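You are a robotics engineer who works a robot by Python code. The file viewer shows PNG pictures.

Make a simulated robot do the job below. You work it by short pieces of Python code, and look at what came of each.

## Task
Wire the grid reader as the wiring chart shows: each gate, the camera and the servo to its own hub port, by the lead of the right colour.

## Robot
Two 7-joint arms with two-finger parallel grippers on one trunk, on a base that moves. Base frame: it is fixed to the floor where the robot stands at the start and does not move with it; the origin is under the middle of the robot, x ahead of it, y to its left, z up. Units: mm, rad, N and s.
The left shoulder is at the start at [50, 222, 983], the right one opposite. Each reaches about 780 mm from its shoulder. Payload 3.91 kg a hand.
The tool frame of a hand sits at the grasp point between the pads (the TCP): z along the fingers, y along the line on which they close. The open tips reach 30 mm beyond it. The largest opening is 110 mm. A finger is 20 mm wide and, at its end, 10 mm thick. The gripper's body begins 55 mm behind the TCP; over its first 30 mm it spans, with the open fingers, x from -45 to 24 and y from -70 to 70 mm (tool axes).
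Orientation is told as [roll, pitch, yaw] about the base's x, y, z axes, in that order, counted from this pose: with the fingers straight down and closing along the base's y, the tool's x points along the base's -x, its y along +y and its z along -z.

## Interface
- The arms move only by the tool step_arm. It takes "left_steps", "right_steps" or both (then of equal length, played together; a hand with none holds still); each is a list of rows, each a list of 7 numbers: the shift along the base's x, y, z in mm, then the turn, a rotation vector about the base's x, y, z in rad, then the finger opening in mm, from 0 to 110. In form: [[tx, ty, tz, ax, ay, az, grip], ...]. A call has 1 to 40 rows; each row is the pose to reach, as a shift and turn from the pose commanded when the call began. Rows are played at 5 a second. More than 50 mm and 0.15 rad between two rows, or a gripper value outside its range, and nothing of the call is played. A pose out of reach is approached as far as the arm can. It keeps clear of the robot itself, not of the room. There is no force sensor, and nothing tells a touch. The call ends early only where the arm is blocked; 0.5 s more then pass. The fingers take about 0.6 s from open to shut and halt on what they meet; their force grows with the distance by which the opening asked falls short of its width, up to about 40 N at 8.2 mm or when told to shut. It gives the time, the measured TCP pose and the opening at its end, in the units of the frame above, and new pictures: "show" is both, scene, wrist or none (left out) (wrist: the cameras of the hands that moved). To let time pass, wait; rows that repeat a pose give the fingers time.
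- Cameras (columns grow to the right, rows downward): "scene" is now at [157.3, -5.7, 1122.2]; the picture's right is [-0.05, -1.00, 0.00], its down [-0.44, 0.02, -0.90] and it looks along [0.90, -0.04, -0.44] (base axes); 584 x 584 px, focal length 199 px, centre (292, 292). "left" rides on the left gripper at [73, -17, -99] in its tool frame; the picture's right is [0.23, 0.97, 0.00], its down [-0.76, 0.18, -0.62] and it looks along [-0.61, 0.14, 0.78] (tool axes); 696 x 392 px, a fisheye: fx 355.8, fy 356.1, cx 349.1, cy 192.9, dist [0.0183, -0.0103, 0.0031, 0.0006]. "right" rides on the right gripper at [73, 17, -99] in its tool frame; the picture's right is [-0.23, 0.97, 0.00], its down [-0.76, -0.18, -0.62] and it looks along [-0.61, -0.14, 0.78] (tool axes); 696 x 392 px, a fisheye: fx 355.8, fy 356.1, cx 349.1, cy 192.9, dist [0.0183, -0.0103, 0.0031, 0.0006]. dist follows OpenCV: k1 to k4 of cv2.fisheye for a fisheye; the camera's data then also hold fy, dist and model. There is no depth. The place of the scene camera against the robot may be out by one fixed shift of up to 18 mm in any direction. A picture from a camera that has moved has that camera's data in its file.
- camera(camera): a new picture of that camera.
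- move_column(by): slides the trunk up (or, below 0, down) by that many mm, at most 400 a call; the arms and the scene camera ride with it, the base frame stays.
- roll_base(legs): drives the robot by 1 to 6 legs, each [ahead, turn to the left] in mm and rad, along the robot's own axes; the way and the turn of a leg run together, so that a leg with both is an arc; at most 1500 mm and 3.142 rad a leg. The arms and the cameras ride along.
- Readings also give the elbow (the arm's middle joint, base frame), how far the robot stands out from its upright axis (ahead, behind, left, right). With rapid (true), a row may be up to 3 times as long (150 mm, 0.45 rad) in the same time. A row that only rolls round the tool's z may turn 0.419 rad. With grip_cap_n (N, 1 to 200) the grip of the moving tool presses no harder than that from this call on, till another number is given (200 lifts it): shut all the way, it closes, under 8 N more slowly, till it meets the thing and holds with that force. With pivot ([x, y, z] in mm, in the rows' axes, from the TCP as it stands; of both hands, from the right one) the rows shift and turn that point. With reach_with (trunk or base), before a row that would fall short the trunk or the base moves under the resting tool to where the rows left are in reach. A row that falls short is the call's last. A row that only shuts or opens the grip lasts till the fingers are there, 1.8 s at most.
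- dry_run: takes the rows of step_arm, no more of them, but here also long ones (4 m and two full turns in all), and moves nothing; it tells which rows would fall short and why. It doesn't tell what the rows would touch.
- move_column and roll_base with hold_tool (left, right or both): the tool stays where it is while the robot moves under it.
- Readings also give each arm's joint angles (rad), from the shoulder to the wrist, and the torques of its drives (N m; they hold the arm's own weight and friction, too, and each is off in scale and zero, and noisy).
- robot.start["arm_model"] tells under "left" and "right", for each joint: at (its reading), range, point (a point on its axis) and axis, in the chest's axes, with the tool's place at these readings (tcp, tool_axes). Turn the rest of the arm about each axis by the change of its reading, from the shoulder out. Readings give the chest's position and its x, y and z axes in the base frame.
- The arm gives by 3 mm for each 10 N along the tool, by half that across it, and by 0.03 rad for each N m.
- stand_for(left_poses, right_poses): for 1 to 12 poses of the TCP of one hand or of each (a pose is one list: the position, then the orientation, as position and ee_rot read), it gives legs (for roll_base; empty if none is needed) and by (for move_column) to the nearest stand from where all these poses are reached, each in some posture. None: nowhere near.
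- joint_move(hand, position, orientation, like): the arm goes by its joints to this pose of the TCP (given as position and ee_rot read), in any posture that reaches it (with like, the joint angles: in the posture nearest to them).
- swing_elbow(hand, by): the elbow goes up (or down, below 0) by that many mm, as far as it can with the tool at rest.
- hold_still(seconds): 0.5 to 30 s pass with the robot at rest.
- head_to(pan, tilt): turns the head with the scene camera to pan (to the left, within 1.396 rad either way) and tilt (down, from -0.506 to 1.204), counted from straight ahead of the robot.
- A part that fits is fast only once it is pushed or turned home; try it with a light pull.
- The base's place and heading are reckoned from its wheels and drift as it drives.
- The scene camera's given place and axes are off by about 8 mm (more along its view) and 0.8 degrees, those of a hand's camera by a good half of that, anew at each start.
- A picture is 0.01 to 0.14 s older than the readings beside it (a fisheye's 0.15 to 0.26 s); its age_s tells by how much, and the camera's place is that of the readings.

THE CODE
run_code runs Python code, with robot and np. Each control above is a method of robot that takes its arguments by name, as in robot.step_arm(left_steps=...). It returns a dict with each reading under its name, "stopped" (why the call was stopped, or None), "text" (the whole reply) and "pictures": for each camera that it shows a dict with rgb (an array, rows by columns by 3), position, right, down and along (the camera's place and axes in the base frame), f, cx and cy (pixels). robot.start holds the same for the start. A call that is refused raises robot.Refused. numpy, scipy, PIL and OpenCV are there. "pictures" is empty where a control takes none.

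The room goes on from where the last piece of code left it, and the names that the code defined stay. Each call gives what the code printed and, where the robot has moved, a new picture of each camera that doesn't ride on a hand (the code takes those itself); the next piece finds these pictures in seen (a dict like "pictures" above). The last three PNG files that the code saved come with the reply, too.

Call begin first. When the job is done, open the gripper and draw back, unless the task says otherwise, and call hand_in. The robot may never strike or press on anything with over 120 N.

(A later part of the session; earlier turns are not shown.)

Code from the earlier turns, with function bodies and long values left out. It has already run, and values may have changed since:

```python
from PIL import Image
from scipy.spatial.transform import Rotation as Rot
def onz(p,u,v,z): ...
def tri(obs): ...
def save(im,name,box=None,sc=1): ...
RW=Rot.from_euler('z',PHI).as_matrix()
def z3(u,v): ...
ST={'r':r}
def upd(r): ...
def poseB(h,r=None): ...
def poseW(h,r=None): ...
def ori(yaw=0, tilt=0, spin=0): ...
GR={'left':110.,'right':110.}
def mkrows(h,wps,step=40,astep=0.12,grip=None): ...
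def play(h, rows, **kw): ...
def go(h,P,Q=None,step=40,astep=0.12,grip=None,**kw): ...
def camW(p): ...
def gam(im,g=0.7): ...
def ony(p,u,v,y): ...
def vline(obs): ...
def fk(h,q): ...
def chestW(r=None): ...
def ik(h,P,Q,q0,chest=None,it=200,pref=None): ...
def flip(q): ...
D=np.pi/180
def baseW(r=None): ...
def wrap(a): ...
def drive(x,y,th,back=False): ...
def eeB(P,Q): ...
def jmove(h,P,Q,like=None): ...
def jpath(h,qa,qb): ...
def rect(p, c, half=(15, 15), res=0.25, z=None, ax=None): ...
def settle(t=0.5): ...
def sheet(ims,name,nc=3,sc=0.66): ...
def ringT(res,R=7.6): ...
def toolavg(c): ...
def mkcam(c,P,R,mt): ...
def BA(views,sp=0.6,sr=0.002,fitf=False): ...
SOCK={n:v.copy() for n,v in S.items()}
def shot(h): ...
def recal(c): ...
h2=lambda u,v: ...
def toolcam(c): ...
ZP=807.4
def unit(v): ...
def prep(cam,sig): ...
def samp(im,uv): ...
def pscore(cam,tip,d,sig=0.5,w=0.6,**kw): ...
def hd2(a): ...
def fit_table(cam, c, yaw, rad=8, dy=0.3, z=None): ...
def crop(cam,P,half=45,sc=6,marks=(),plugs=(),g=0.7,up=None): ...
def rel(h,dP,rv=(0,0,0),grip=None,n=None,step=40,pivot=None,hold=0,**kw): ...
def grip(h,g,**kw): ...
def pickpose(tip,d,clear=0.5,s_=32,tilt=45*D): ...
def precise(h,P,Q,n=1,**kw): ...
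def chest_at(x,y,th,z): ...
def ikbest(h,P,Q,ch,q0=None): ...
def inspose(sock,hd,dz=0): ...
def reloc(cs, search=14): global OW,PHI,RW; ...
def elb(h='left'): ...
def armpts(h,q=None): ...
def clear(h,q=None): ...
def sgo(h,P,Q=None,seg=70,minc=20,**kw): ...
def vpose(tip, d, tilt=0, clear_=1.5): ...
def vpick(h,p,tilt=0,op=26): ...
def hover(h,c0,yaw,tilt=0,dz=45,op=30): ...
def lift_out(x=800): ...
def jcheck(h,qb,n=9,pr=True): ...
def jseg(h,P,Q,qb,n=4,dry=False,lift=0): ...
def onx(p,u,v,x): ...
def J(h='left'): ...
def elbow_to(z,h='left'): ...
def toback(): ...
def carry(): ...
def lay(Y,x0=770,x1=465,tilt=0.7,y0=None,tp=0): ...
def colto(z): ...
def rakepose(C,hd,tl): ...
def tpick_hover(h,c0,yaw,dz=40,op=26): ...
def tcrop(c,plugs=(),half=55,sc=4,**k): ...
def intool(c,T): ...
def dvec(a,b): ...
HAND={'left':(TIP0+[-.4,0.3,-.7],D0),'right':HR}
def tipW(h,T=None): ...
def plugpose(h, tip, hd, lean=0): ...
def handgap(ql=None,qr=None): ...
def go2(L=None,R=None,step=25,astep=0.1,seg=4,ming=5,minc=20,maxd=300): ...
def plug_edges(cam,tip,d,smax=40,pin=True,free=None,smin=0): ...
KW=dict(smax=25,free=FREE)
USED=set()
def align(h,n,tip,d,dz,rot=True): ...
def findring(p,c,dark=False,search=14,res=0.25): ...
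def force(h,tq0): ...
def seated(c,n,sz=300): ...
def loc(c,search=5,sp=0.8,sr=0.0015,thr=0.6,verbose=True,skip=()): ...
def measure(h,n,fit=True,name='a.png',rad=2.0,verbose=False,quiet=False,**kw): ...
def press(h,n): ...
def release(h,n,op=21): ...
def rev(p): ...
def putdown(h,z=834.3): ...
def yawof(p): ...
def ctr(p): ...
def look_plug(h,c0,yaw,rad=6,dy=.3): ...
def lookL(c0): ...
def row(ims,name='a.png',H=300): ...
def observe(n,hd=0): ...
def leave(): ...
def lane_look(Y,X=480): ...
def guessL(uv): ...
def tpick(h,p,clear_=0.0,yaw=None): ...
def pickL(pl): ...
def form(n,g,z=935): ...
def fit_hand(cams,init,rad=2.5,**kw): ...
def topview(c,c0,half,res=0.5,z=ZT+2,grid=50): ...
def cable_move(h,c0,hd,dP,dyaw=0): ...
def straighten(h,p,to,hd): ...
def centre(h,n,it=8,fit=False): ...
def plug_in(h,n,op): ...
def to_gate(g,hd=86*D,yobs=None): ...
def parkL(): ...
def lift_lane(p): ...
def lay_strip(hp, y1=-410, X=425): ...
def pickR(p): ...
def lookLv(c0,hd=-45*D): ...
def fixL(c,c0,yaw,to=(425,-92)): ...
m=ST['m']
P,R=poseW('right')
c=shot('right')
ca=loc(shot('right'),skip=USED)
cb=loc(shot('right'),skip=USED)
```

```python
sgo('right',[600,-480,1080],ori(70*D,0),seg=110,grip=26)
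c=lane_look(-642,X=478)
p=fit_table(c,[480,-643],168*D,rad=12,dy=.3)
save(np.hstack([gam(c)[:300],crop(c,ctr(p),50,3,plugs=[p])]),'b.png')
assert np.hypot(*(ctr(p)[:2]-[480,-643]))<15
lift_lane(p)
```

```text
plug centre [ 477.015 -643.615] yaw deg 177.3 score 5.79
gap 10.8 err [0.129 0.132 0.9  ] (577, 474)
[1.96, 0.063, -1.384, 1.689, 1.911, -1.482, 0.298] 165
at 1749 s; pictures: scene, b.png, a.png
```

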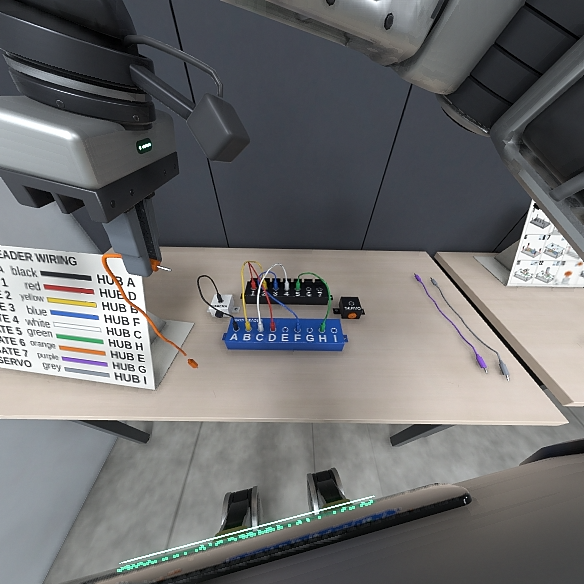

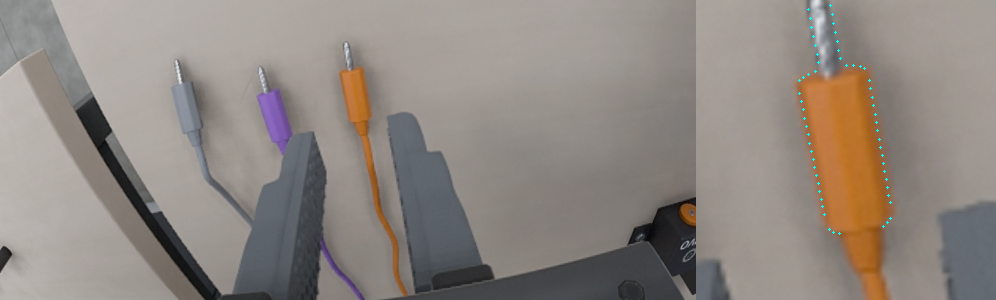

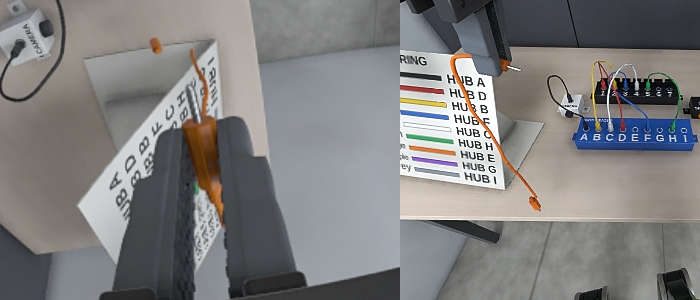

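```python
ims=[]
for i in range(4):
    settle(2.3);a=shot('right');b=shot('scene');ims.append(np.vstack([gam(a)[:150,230:480],b['rgb'][280:450,70:320]]))
ST['hang']=(a,b);save(np.hstack(ims),'a.png',sc=1.35)
```

```text
at 1762 s; pictures: scene, a.png
```

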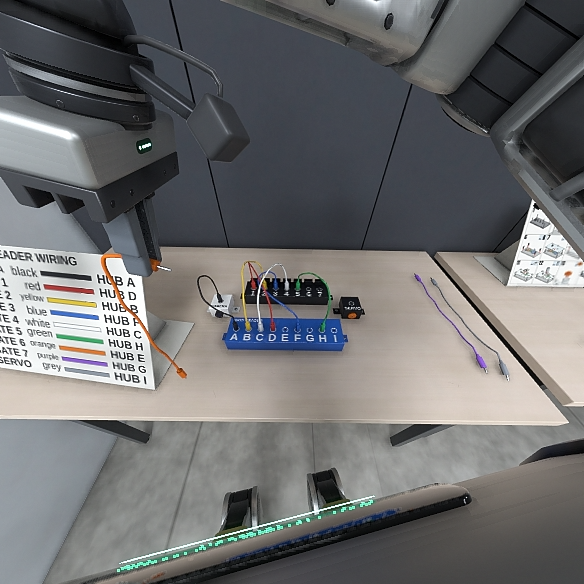

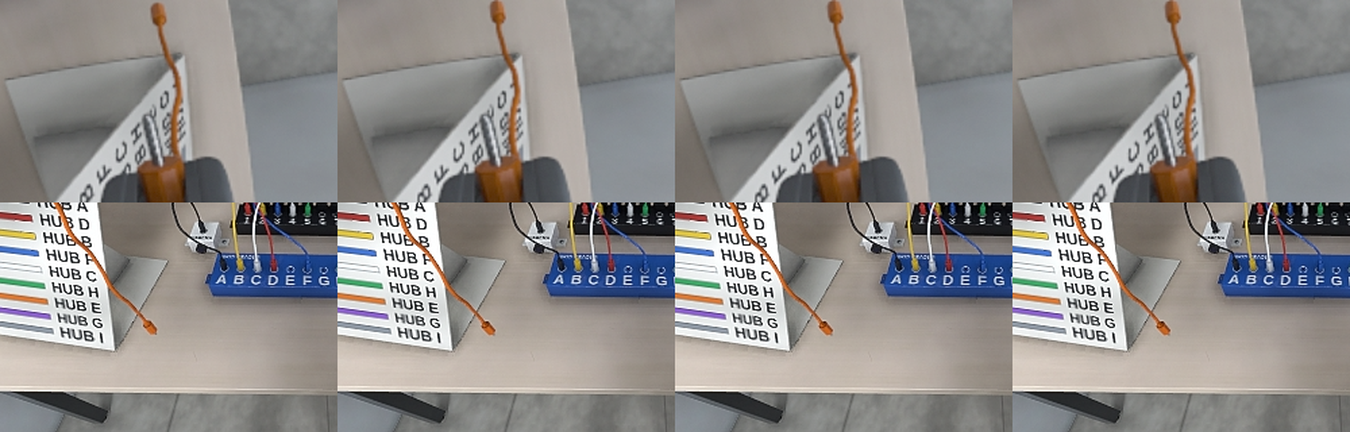

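```python
hp,e=tri([(ST['hang'][0],349,10),(ST['hang'][1],182,373)]);print(hp,e)
pr=lay_strip(hp)
```

```text
[409.331  17.199 923.717] [array([0.4, 0.8]), array([ 0.5, -0. ])]
touchdown z 1089.483433775912 x0 418.4081783698116
plug centre [ 431.424 -407.599] yaw deg -110.6 score 5.08
at 1780 s; pictures: scene, a.png
```

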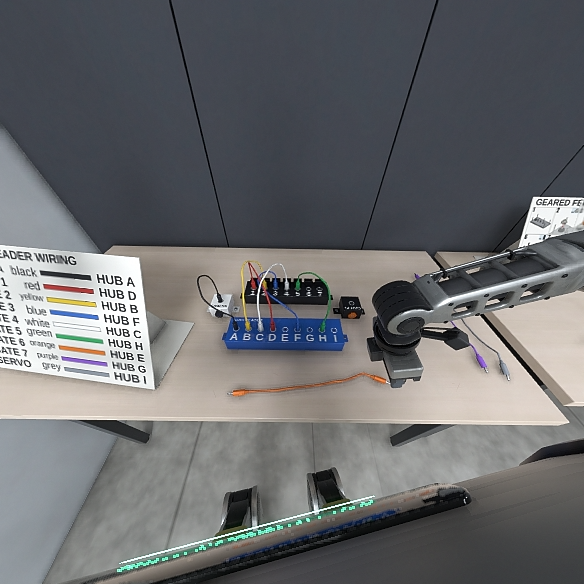

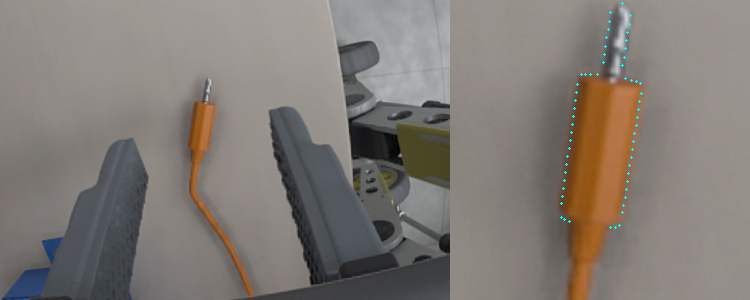

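```python
g=guessL((238,393))+[-10,-20,0];print(g)
def lookL(c0):
    sgo('left',[400,60,1080],ori(-45*D,0.1),seg=130,grip=70);sgo('left',[420,0,1000],ori(-80*D,0),seg=110);sgo('left',[max(c0[0],405),c0[1]-10,895],ori(-90*D,-0.45),seg=110);settle()
    return loc(shot('left'),skip=USED,verbose=False)
imR=pickR(pr)
c=lookL(g);pl=fit_table(c,g[:2],100*D,rad=22)
row([imR,gam(c)[:300,100:600],crop(c,ctr(pl),50,3,plugs=[pl])])
```

```text
[400.774 -85.707 807.4  ]
plug centre [ 431.8   -406.511] yaw deg -110.2 score 5.12
plug centre [ 431.545 -407.746] yaw deg -110.5 score 5.36
pre-close err [-0.594  0.225  0.488]
gap 10.9
plug centre [ 380.166 -100.485] yaw deg 112.1 score 3.94
at 1798 s; pictures: scene, a.png
```

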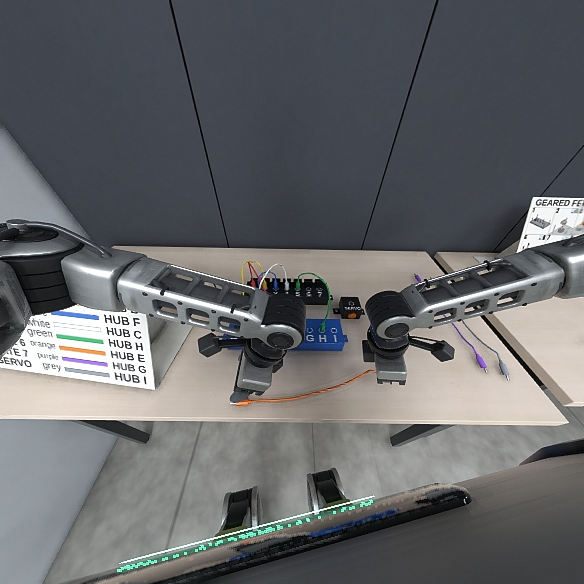

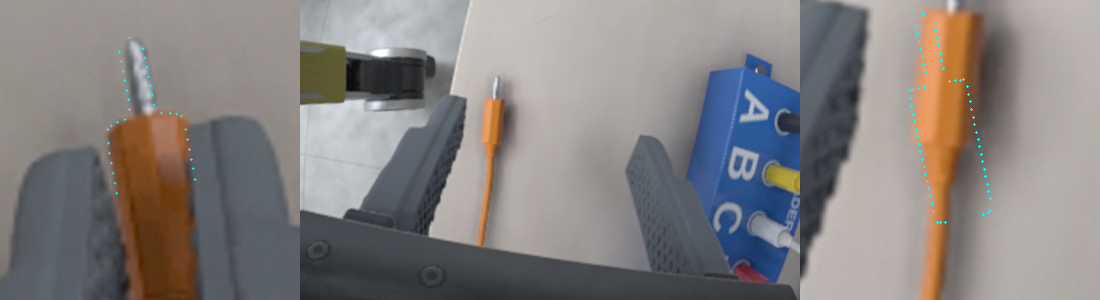

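```python
pl=fit_table(c,onz(c,293,120,ZP)[:2],96*D,rad=3,dy=.15);im=crop(c,ctr(pl),50,3,plugs=[pl])
imL=pickL(pl);row([im,imL])
```

```text
plug centre [376.999 -86.629] yaw deg 95.2 score 5.16
yaw 95.1745483750686 used 95.1745483750686
plug centre [376.489 -86.374] yaw deg 95.2 score 5.27
plug centre [376.24  -87.041] yaw deg 95.7 score 5.23
pre-close err [ 1.294 -1.524  1.781]
gap 10.7
at 1805 s; pictures: scene, a.png
```

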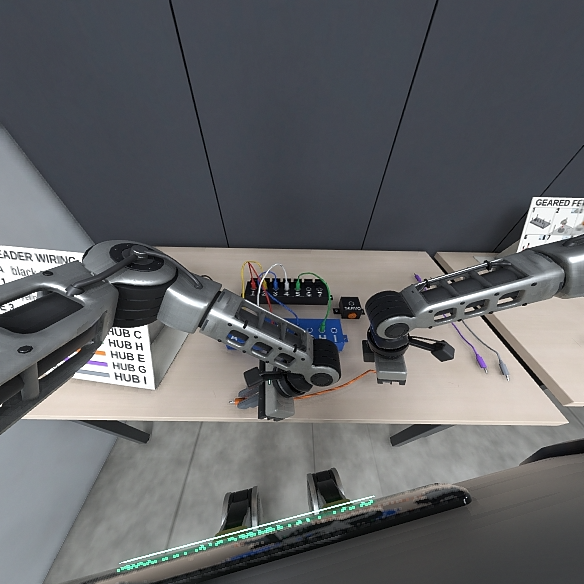

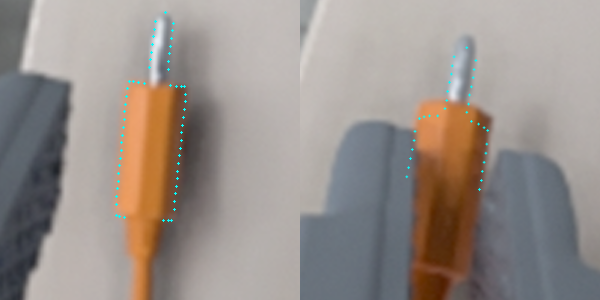

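```python
HAND['left']=(np.array([18.2,0.3,51.6]),dvec(46*D,0))
form('E','6',z=940)
go2(L=plugpose('left',[512,-176,940],0),R=plugpose('right',[660,-315,940],98*D))
go2(L=plugpose('left',SOCK['E']+[-18,0,95],0),R=plugpose('right',[692,-298,935],100*D));settle();sc1=shot('scene')
go2(L=plugpose('left',SOCK['E']+[-14,0,35],0),R=plugpose('right',[695,-295,880],100*D))
go2(L=plugpose('left',SOCK['E']+[-1,0,18],0),R=plugpose('right',[695,-295,872],100*D))
H,tip,d=measure('left','E',rad=3.5);row([sc1['rgb'][200:380,170:410]]+ST['m']['ims']);save(np.vstack([gam(ST['m']['a'])[:300],gam(ST['m']['b'])[:300]]),'b.png')
```

```text
tips [ 436. -125.  829.] [ 448. -419.  830.] tail dist 226.0 gap 162 chart 111 grips 10.7 10.9
tips [ 450. -162.  879.] [ 479. -395.  894.] tail dist 201.0 gap 176 chart 130 grips 10.7 10.9
tips [ 494. -176.  939.] [ 590. -339.  939.] tail dist 189.0 gap 154 chart 98 grips 10.7 10.9
tips [ 513. -176.  939.] [ 660. -314.  941.] tail dist 202.0 gap 180 chart 81 grips 10.7 10.9
tips [ 529. -177.  935.] [ 695. -298.  935.] tail dist 206.0 gap 186 chart 82 grips 10.7 10.9
tips [ 534. -176.  875.] [ 695. -296.  880.] tail dist 201.0 gap 177 chart 78 grips 10.7 10.9
tips [ 547. -178.  857.] [ 694. -294.  872.] tail dist 188.0 gap 166 chart 78 grips 10.7 10.9
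in hand [18.2  0.1 51.4] pitch 45.3 yaw -1.2 sc 5.35 | E tip - socket [-0.05 -2.11 17.33] lean [ 0.7 -1.1] rings EGIs G67
at 1824 s; pictures: scene, a.png, b.png
```

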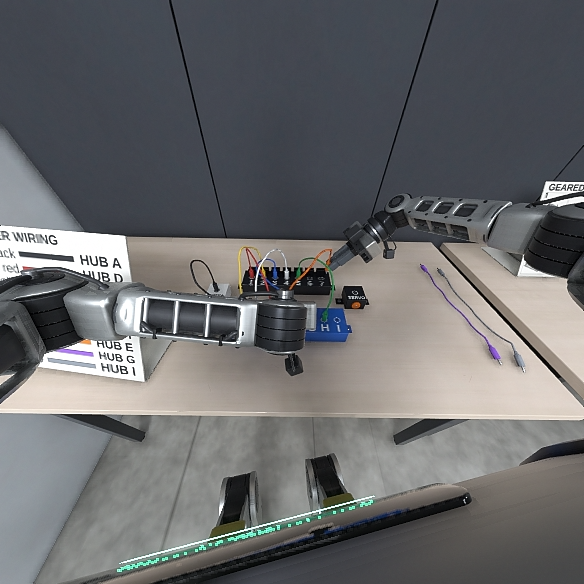

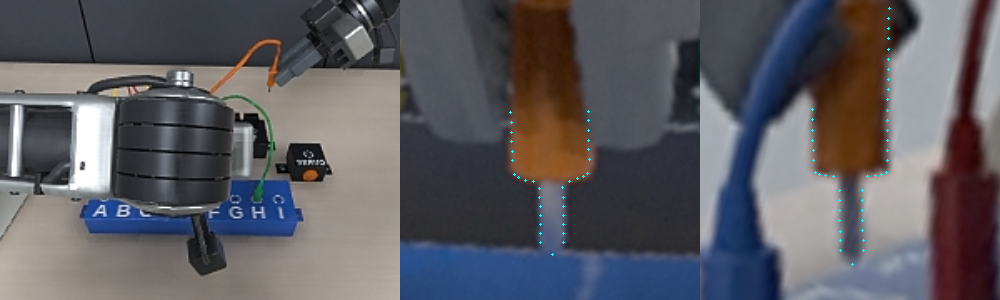

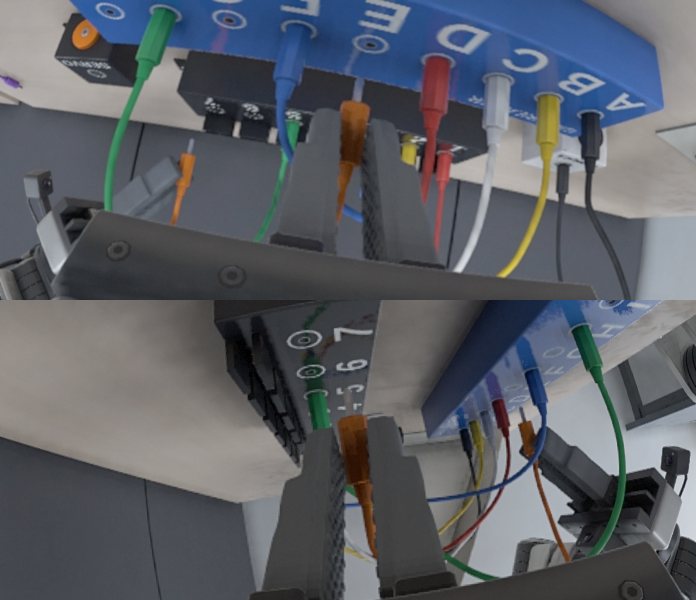

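```python
plug_in('left','E',18)
to_gate('6',yobs=-245);save(np.vstack([gam(ST['m']['a'])[:300],gam(ST['m']['b'])[:300]]),'c.png')
```

```text
E tip - socket [-0.04  1.15  3.75] lean [ 0.1 -0.1] rings EGI G67
E tip - socket [-0.24  0.04  2.8 ] lean [ 0.1 -0.1] rings EGI G67
  cmd -5.0 tip [ 0.2  0.  -3. ] lean [ 0.2 -0.3] F [ 0.9 -2.   1.6] GI
  cmd -15.0 tip [ 0.3  0.  -9.1] lean [ 0.9 -0.4] F [ 1.8 -1.7  8.2] GI
  cmd -17.5 tip [ 0.2 -0.  -9.9] lean [ 0.9 -0.4] F [-0.2 -0.9 10.6] GI
  cmd -20.0 tip [  0.5   0.  -13.7] lean [ 0.8 -0.4] F [ 0.4 -1.3  8.8] GI
  cmd -22.5 tip [  0.1   0.1 -14. ] lean [ 1.2 -0.4] F [ 1.5 -0.8 13.4] GI
  cmd -25.0 tip [  0.4  -0.  -14.1] lean [ 1.3 -0.4] F [-0.6 -0.1 17.2] GI
  cmd -12.0 tip [  0.1   0.1 -14.1] lean [-0.1 -0.4] F [ 3.6 -4.2 -5.9] GI
tips [ 509. -176.  854.] [ 692. -293.  872.] tail dist 219.0 gap 197 chart 75 grips 18.0 10.9
tips [ 500. -245.  869.] [ 693. -293.  872.] tail dist 191.0 gap 157 chart 82 grips 18.0 10.9
tips [ 500. -245.  869.] [ 701. -289.  875.] tail dist 198.0 gap 148 chart 82 grips 110.0 10.9
tips [ 500. -245.  869.] [ 707. -254.  869.] tail dist 198.0 gap 139 chart 80 grips 110.0 10.9
tips [ 500. -245.  869.] [ 706. -248.  861.] tail dist 198.0 gap 135 chart 80 grips 110.0 10.9
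in hand [16.2  0.  50.6] pitch 47.1 yaw 2.0 sc 4.5 | 6 tip - socket [-2.66  0.33 22.47] lean [-1.9 -0. ] rings 6 GI
at 1846 s; pictures: scene, b.png, a.png, c.png
```

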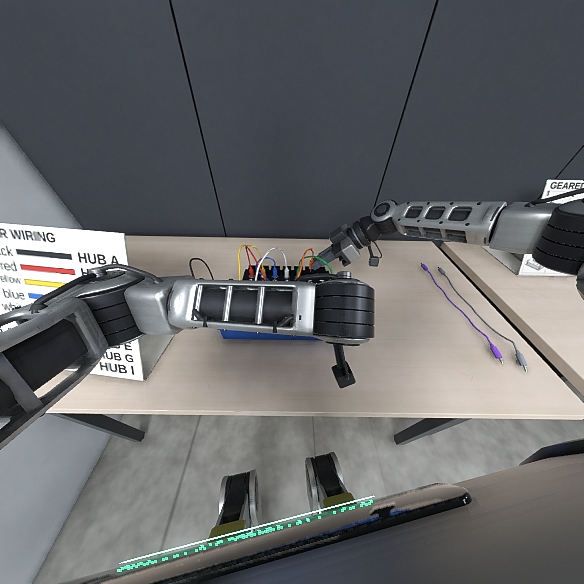

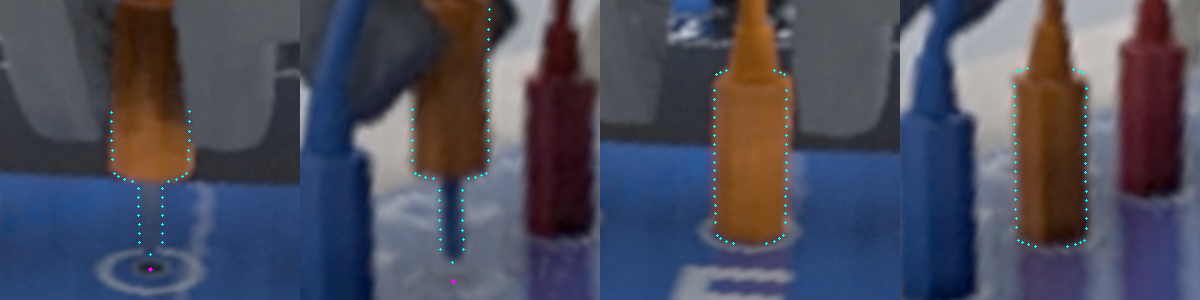

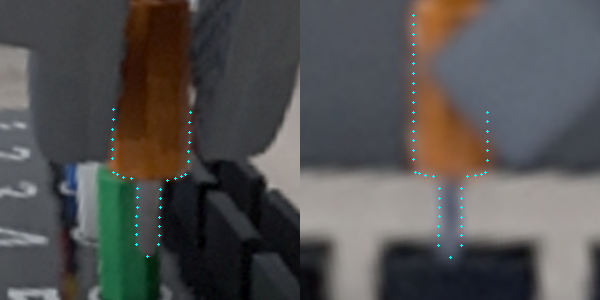

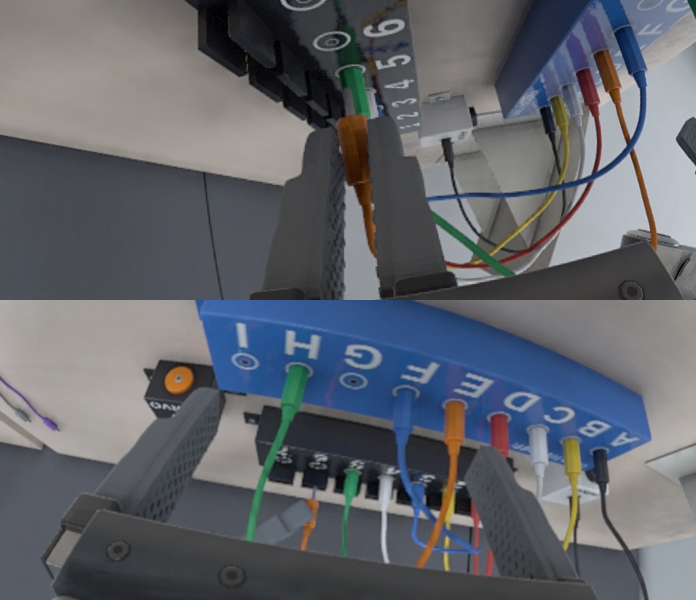

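```python
m=ST['m'];HAND['right']=(m['H'][0]+[0,-0.15,0],dvec(47*D,1.2*D))
align('right','6',*tipW('right',m['a']['T']),4)
assert centre('right','6')
press('right','6');release('right','6',op=16);save(np.array(Image.open('a.png')),'c.png')
leave()
c=lane_look(-684,X=480)
p=fit_table(c,[482,-686],178*D,rad=12,dy=.3)
save(np.hstack([gam(c)[:300],crop(c,ctr(p),50,3,plugs=[p])]),'b.png')
```

```text
6 tip - socket [0.48 0.35 4.36] lean [-0.4  0.1] rings G67 GI
  cmd -5.0 tip [ 0.2  0.7 -4.1] lean [-0.3  0.2] F [-0.4 -0.4  3. ] 7
  cmd -15.0 tip [ 0.1  0.4 -9.4] lean [-0.2  0.6] F [-1.4 -1.6 10. ] 7
  cmd -17.5 tip [  0.2   0.7 -10.4] lean [-0.3  0.7] F [-3.2 -2.  11.7] 7
  cmd -20.0 tip [  0.4   1.3 -13.4] lean [-0.2  0.7] F [-1.2 -0.2  9.9] 7
  cmd -22.5 tip [  0.3   1.2 -14.4] lean [-0.3  0.7] F [-2.4 -1.9 11.8] 7
  cmd -25.0 tip [  0.7   1.8 -14.6] lean [-0.1  0.9] F [-3.1 -3.4 16.2] 7
  cmd -12.0 tip [  0.3   0.8 -14.2] lean [-0.4 -0.3] F [ 0.4 -0.  -7.2] 7
plug centre [ 478.815 -685.972] yaw deg 179.1 score 5.86
at 1881 s; pictures: scene, a.png, c.png, b.png
```

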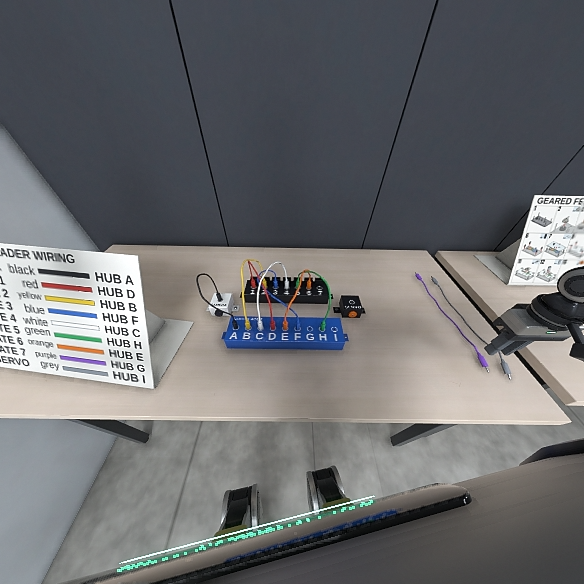

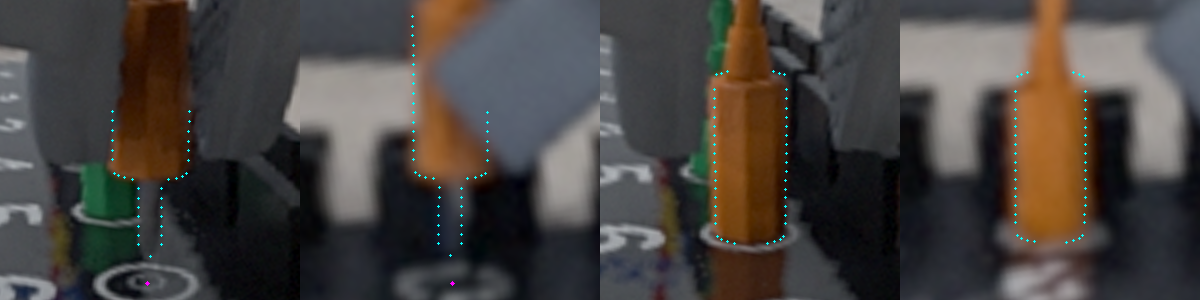

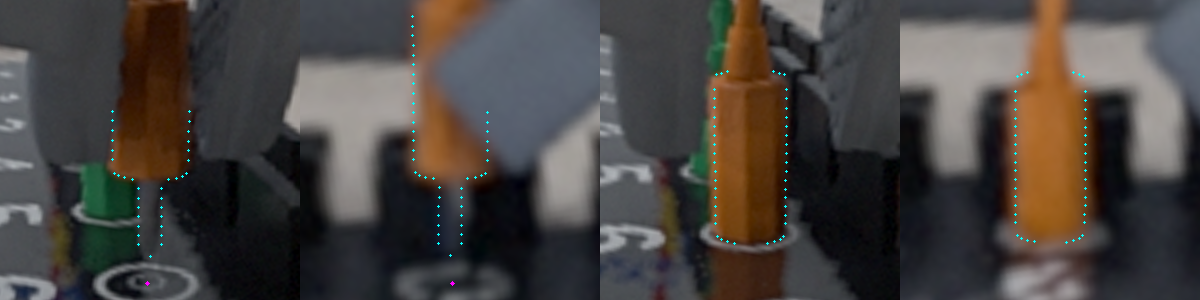

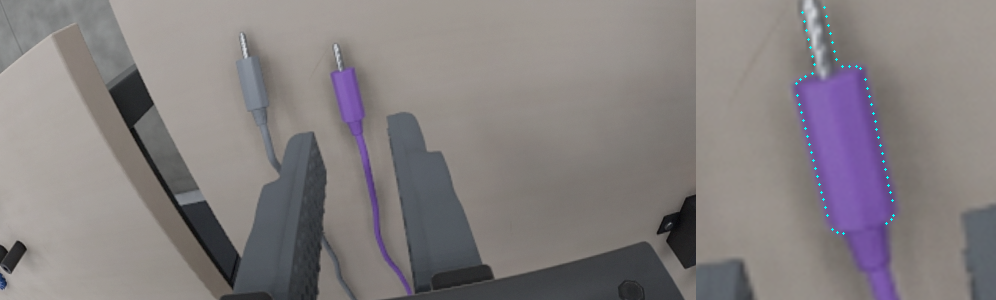

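```python
def smooth(h,P1,Q1,n):
    P0,Q0=poseW(h);rv=Rot.from_matrix(Q1@Q0.T).as_rotvec();rows=[]
    for i in range(1,n+1):
        t=i/n;t=t*t*(3-2*t);rows.append(list(RW@(np.array(P1)-P0)*t)+list(RW@rv*t)+[GR[h]])
    r=play(h,rows);assert not r['stopped'] and 'out of reach' not in r['text'],r['text']
def lift_lane(p):
    vpick('right',p,op=21);assert 9.5<ST['r']['right_finger_gap']<12.5
    P,Q=poseW('right')
    smooth('right',[P[0]+45,P[1]+10,1185],ori(0,0.25),30)
    smooth('right',[450,-420,1190],ori(70*D,0.2),28)
    smooth('right',[410,-40,1185],ori(90*D,0.25),32);settle(8);print(J('right'),handgap())
    ST['hang']=(shot('right'),shot('scene'))
    row([gam(ST['hang'][0])[:300,150:550],ST['hang'][1]['rgb'][200:500,50:350]])
lift_lane(p)
```

```text
gap 10.9 err [1.724 0.093 0.5  ] (576, 469)
[1.988, 0.079, -1.421, 1.707, 1.934, -1.445, 0.295] 169
at 1913 s; pictures: scene, a.png
```

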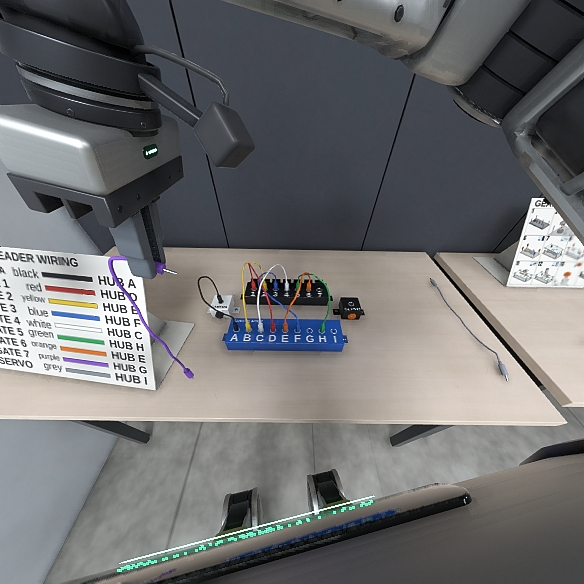

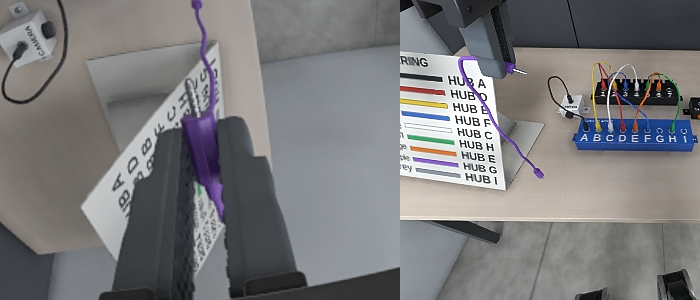

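```python
hp,e=tri([(ST['hang'][0],347,3),(ST['hang'][1],189,373)]);print(hp,e)
pr=lay_strip(hp)
```

```text
[410.589   6.129 924.03 ] [array([0.1, 0.3]), array([0.1, 0. ])]
touchdown z 1089.3702875597971 x0 417.4741840771565
plug centre [ 426.537 -412.054] yaw deg -90.4 score 5.44
at 1931 s; pictures: scene, a.png
```

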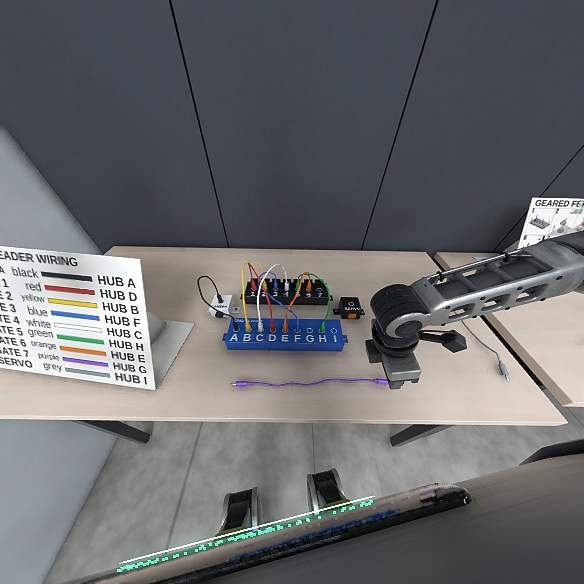

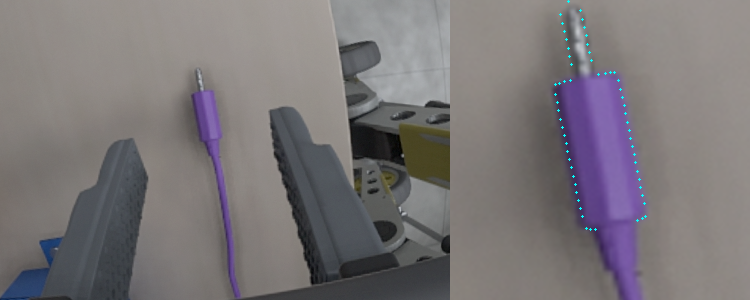

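```python
g=guessL((241,383))+[-12,-20,0];print(g)
imR=pickR(pr)
c=lookL(g);pl=fit_table(c,g[:2],90*D,rad=20)
row([imR,gam(c)[:300,100:600],crop(c,ctr(pl),50,3,plugs=[pl])])
```

```text
[422.149 -87.672 807.4  ]
plug centre [ 426.559 -412.176] yaw deg -92.4 score 5.28
plug centre [ 426.432 -412.523] yaw deg -93.0 score 5.36
pre-close err [ 0.217  0.016 -1.133]
gap 10.6
plug centre [418.087 -92.82 ] yaw deg 91.2 score 5.82
at 1946 s; pictures: scene, a.png
```

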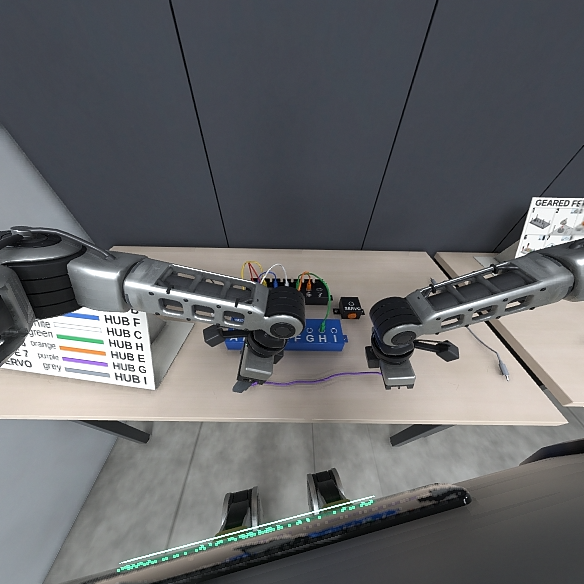

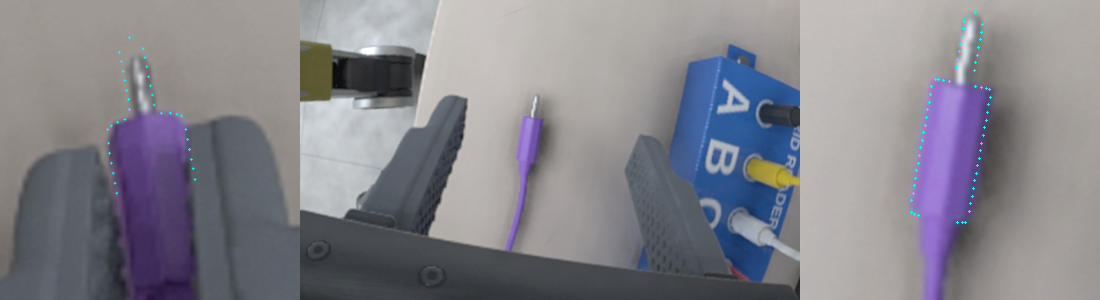

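```python
imL=pickL(pl)
HAND['right']=(np.array([11.,-0.4,52.]),dvec(34*D,0))
form('G','7',z=940)
go2(L=plugpose('left',[505,-242,940],0),R=plugpose('right',[660,-345,940],98*D))
settle();a=shot('right');b=shot('left');cams=[intool(a,a['T']),intool(b,a['T'])]
HR=fit_hand(cams,HAND['right'],rad=5)
row([imL,crop(cams[0],[5,0,35],50,3,plugs=[(*HR,KW)]),crop(cams[1],[5,0,35],30,5,plugs=[(*HR,KW)],up=-10*HR[1])])
```

```text
yaw 91.21815735847564 used 91.21815735847564
plug centre [418.539 -93.697] yaw deg 91.5 score 6.14
plug centre [418.704 -93.219] yaw deg 92.1 score 5.73
pre-close err [-1.27   0.099 -0.248]
gap 10.5
tips [ 438. -132.  831.] [ 446. -420.  827.] tail dist 227.0 gap 163 chart 111 grips 10.5 10.7
tips [ 447. -164.  883.] [ 480. -392.  894.] tail dist 205.0 gap 178 chart 130 grips 10.5 10.7
tips [ 496. -243.  940.] [ 590. -408.  940.] tail dist 190.0 gap 141 chart 104 grips 10.5 10.7
tips [ 504. -241.  940.] [ 664. -345.  941.] tail dist 190.0 gap 154 chart 86 grips 10.5 10.7
in hand [13.7 -0.1 50.2] pitch 32.3 yaw 0.6 sc 4.04 |
at 1967 s; pictures: scene, a.png
```

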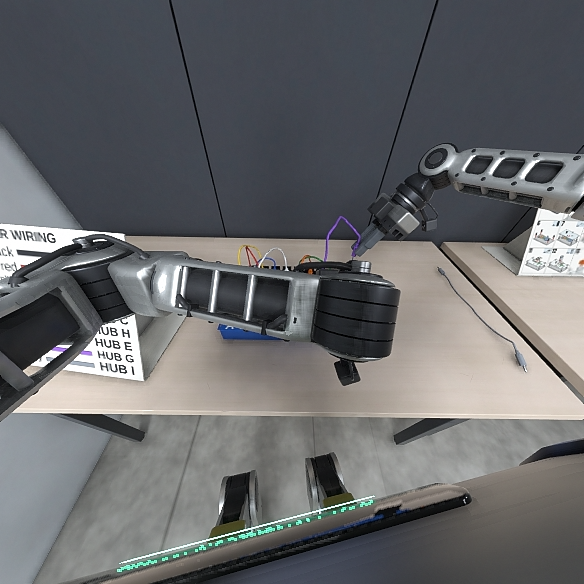

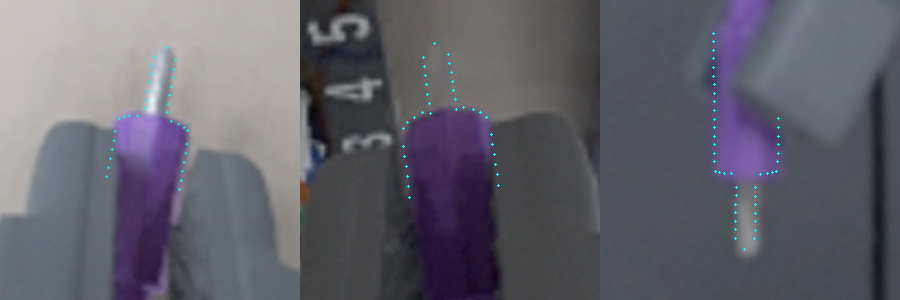

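```python
HAND['right']=HR
go2(L=plugpose('left',SOCK['G']+[-15,0,95],0),R=plugpose('right',[695,-335,935],100*D))
go2(L=plugpose('left',SOCK['G']+[-10,0,35],0),R=plugpose('right',[697,-332,880],100*D))
go2(L=plugpose('left',SOCK['G']+[-1,0,18],0),R=plugpose('right',[697,-332,868],100*D))
H,tip,d=measure('left','G',rad=3.5);save(np.vstack([gam(ST['m']['a'])[:300],gam(ST['m']['b'])[:300]]),'b.png')
```

```text
tips [ 535. -241.  933.] [ 693. -334.  933.] tail dist 183.0 gap 147 chart 84 grips 10.5 10.7
tips [ 537. -242.  874.] [ 698. -334.  881.] tail dist 186.0 gap 150 chart 82 grips 10.5 10.7
tips [ 546. -244.  856.] [ 697. -332.  868.] tail dist 175.0 gap 138 chart 82 grips 10.5 10.7
in hand [16.6 -0.2 50.4] pitch 45.0 yaw -1.7 sc 5.08 | G tip - socket [-0.37 -1.97 16.97] lean [ 2.3 -1.5] rings GIs GI7
at 1970 s; pictures: scene, a.png, b.png
```

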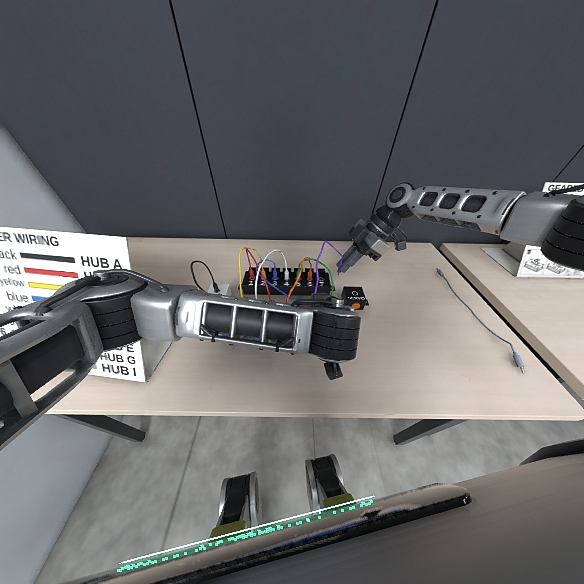

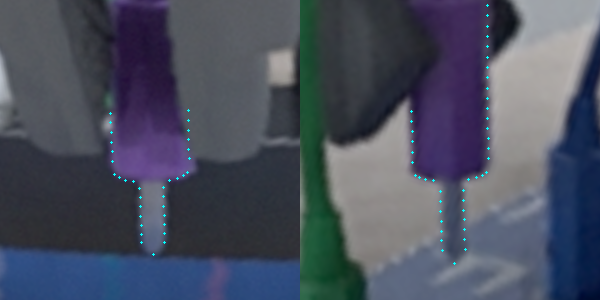

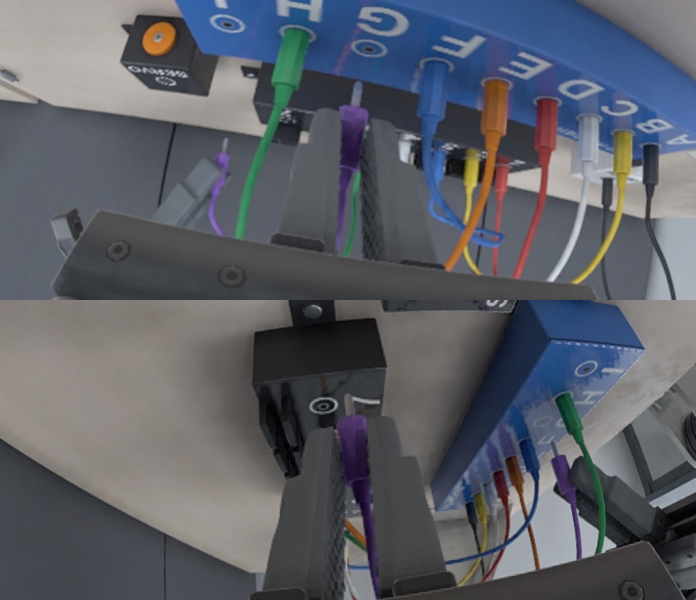

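```python
plug_in('left','G',18)
to_gate('7',yobs=-300);save(np.vstack([gam(ST['m']['a'])[:300],gam(ST['m']['b'])[:300]]),'c.png')
```

```text
G tip - socket [1.07 0.04 4.76] lean [-0.1 -0.2] rings GIs GI7
G tip - socket [0.13 0.1  3.31] lean [-0.1 -0.2] rings GIs I7
  cmd -5.0 tip [-0.9  0.3 -3.7] lean [ 0.1 -0.2] F [ 1.2 -0.1  3.3] I
  cmd -15.0 tip [-0.5  0.2 -9.5] lean [ 0.6 -0.2] F [ 0.3  1.6 10.1] I
  cmd -17.5 tip [ -0.4   0.3 -13.2] lean [ 0.5 -0.2] F [0.4 1.5 8.9] I
  cmd -20.0 tip [ -0.3   0.2 -14. ] lean [ 0.6 -0.3] F [-0.2  1.9 11.3] I
  cmd -22.5 tip [ -0.6   0.4 -13.8] lean [ 1.  -0.3] F [-0.3  2.6 17.1] I
  cmd -12.0 tip [ -1.2   0.5 -13.7] lean [-0.3 -0.2] F [ 0.  -0.2 -2.9] I
tips [ 507. -240.  854.] [ 696. -331.  868.] tail dist 210.0 gap 171 chart 85 grips 18.4 10.7
tips [ 499. -303.  873.] [ 696. -331.  868.] tail dist 191.0 gap 141 chart 122 grips 18.4 10.7
tips [ 499. -304.  873.] [ 700. -324.  875.] tail dist 194.0 gap 134 chart 123 grips 109.8 10.6
tips [ 500. -303.  873.] [ 705. -289.  871.] tail dist 198.0 gap 132 chart 122 grips 109.8 10.7
tips [ 500. -304.  873.] [ 706. -283.  861.] tail dist 200.0 gap 128 chart 122 grips 109.8 10.7
in hand [14.2  0.1 51. ] pitch 37.1 yaw 2.1 sc 3.97 | 7 tip - socket [-1.51 -0.45 21.2 ] lean [-2.  -4.7] rings 7 Is
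at 1990 s; pictures: scene, b.png, a.png, c.png
```

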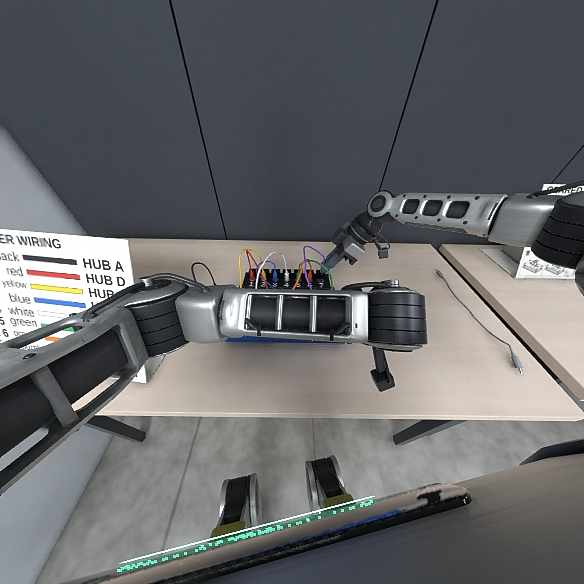

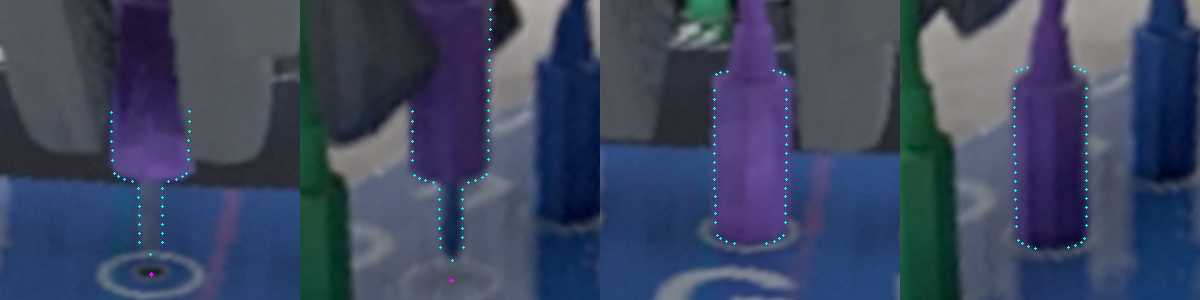

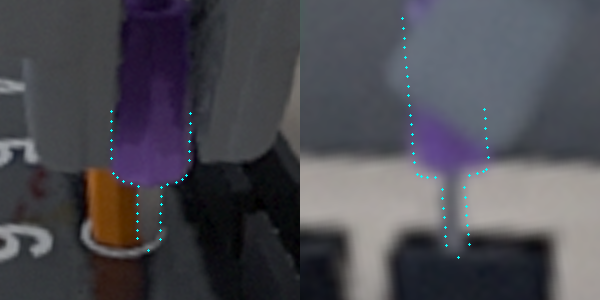

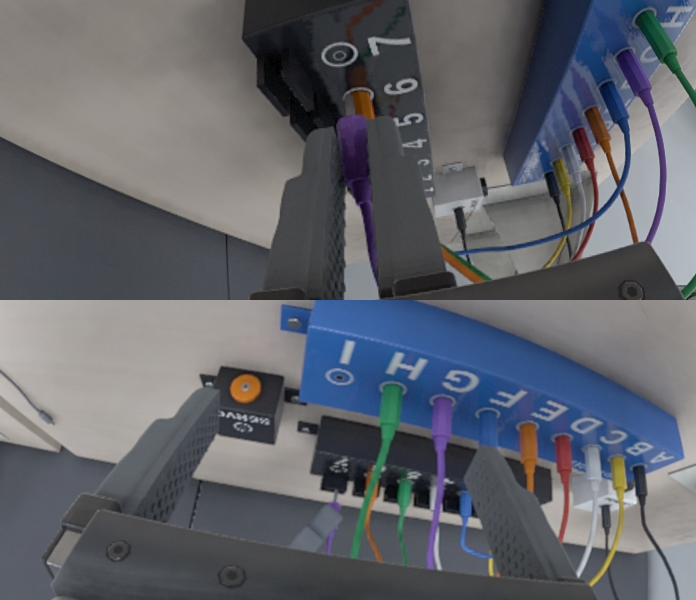

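```python
rel('right',[0,0,5],n=2,hold=1)
H,tip,d=measure('right','7',rad=1.5,free=None,smax=22)
m=ST['m'];T=m['a']['T'];cb_=intool(m['b'],T);ca_=intool(m['a'],T);up=T[1].T@[0,0,10.]
row([crop(ca_,H[0]-14*H[1],50,4,plugs=[(*H,dict(smax=22))],up=up),crop(cb_,H[0]-14*H[1],22,9,plugs=[(*H,dict(smax=22))],up=up),crop(cb_,H[0]-14*H[1],22,9,plugs=[(*HAND['right'],dict(smax=22))],up=up)],H=400);print(HAND['right'])
```

```text
in hand [12.9 -0.1 52.1] pitch 32.7 yaw 1.3 sc 4.39 | 7 tip - socket [-2.08  0.75 26.01] lean [-0.9 -0.4] rings 7 Is
(array([13.725, -0.131, 50.177]), array([0.534, 0.01 , 0.846]))
at 1991 s; pictures: scene, a.png
```

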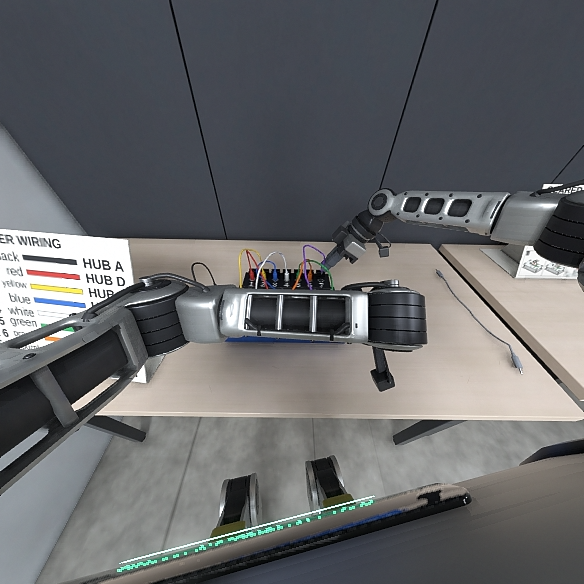

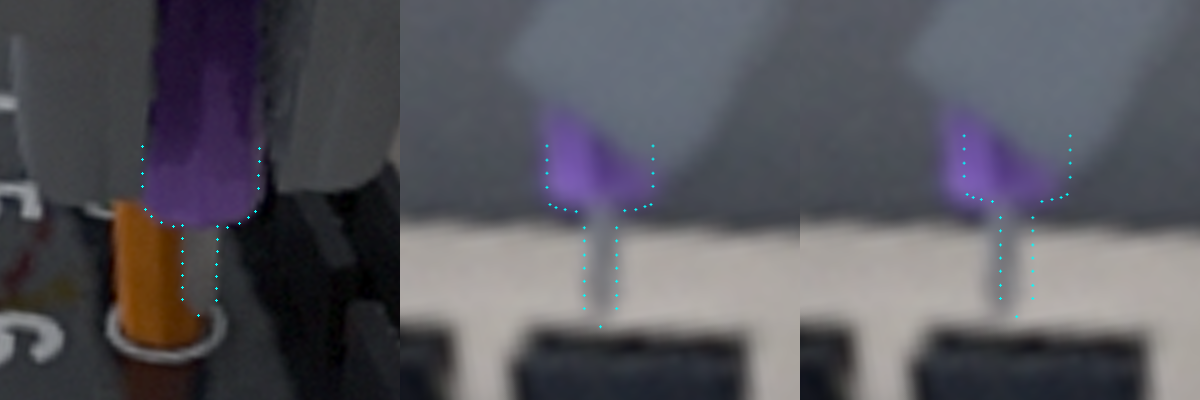

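```python
plug_in('right','7',16)
leave()
c=lane_look(-725,X=470)
p=fit_table(c,[474,-728],178*D,rad=12,dy=.3)
row([gam(c)[:300],crop(c,ctr(p),50,3,plugs=[p])])
```

```text
7 tip - socket [ 0.11 -0.06  3.79] lean [0.  0.1] rings 7 Is
  cmd -5.0 tip [-1.1  1.5 -4.4] lean [0.1 0.2] F [-0.2  0.1  2.7] None
  cmd -15.0 tip [-1.   0.7 -9.1] lean [0.2 0.4] F [-1.7 -1.2  8.8] None
  cmd -17.5 tip [ -0.7   1.5 -10.1] lean [0.2 0.6] F [-2.3 -1.8 11.8] None
  cmd -20.0 tip [ -0.6   1.6 -14.6] lean [0.2 0.5] F [-1.3 -1.3  9.7] None
  cmd -22.5 tip [ -0.7   1.9 -14.1] lean [0.2 0.6] F [-2.6 -2.2 13.9] None
  cmd -25.0 tip [ -0.1   1.7 -15.1] lean [0.2 0.7] F [-3.8 -2.7 18.5] None
  cmd -12.0 tip [ -0.9   1.7 -14.8] lean [-0.  -0.1] F [ 0.2 -0.  -7.5] None
plug centre [ 460.978 -730.169] yaw deg 179.7 score 3.36
at 2024 s; pictures: scene, b.png, a.png
```

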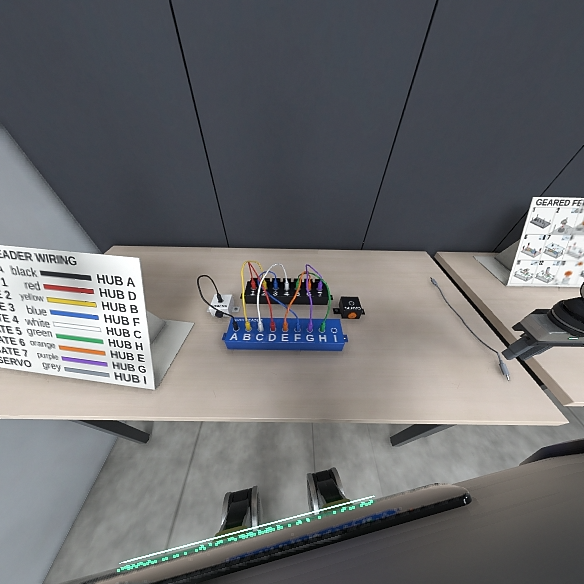

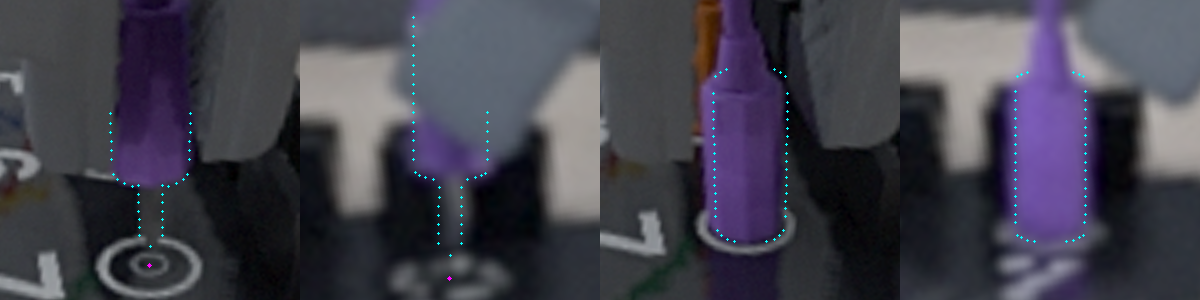

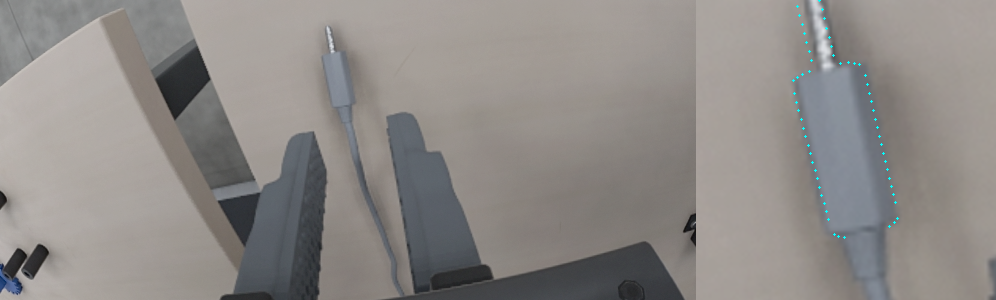

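```python
lift_lane(p)
```

```text
gap 11.0 err [ 0.307 -0.354  0.8  ] (576, 489)
[1.957, 0.065, -1.379, 1.689, 1.915, -1.491, 0.298] 169
at 2055 s; pictures: scene, a.png
```

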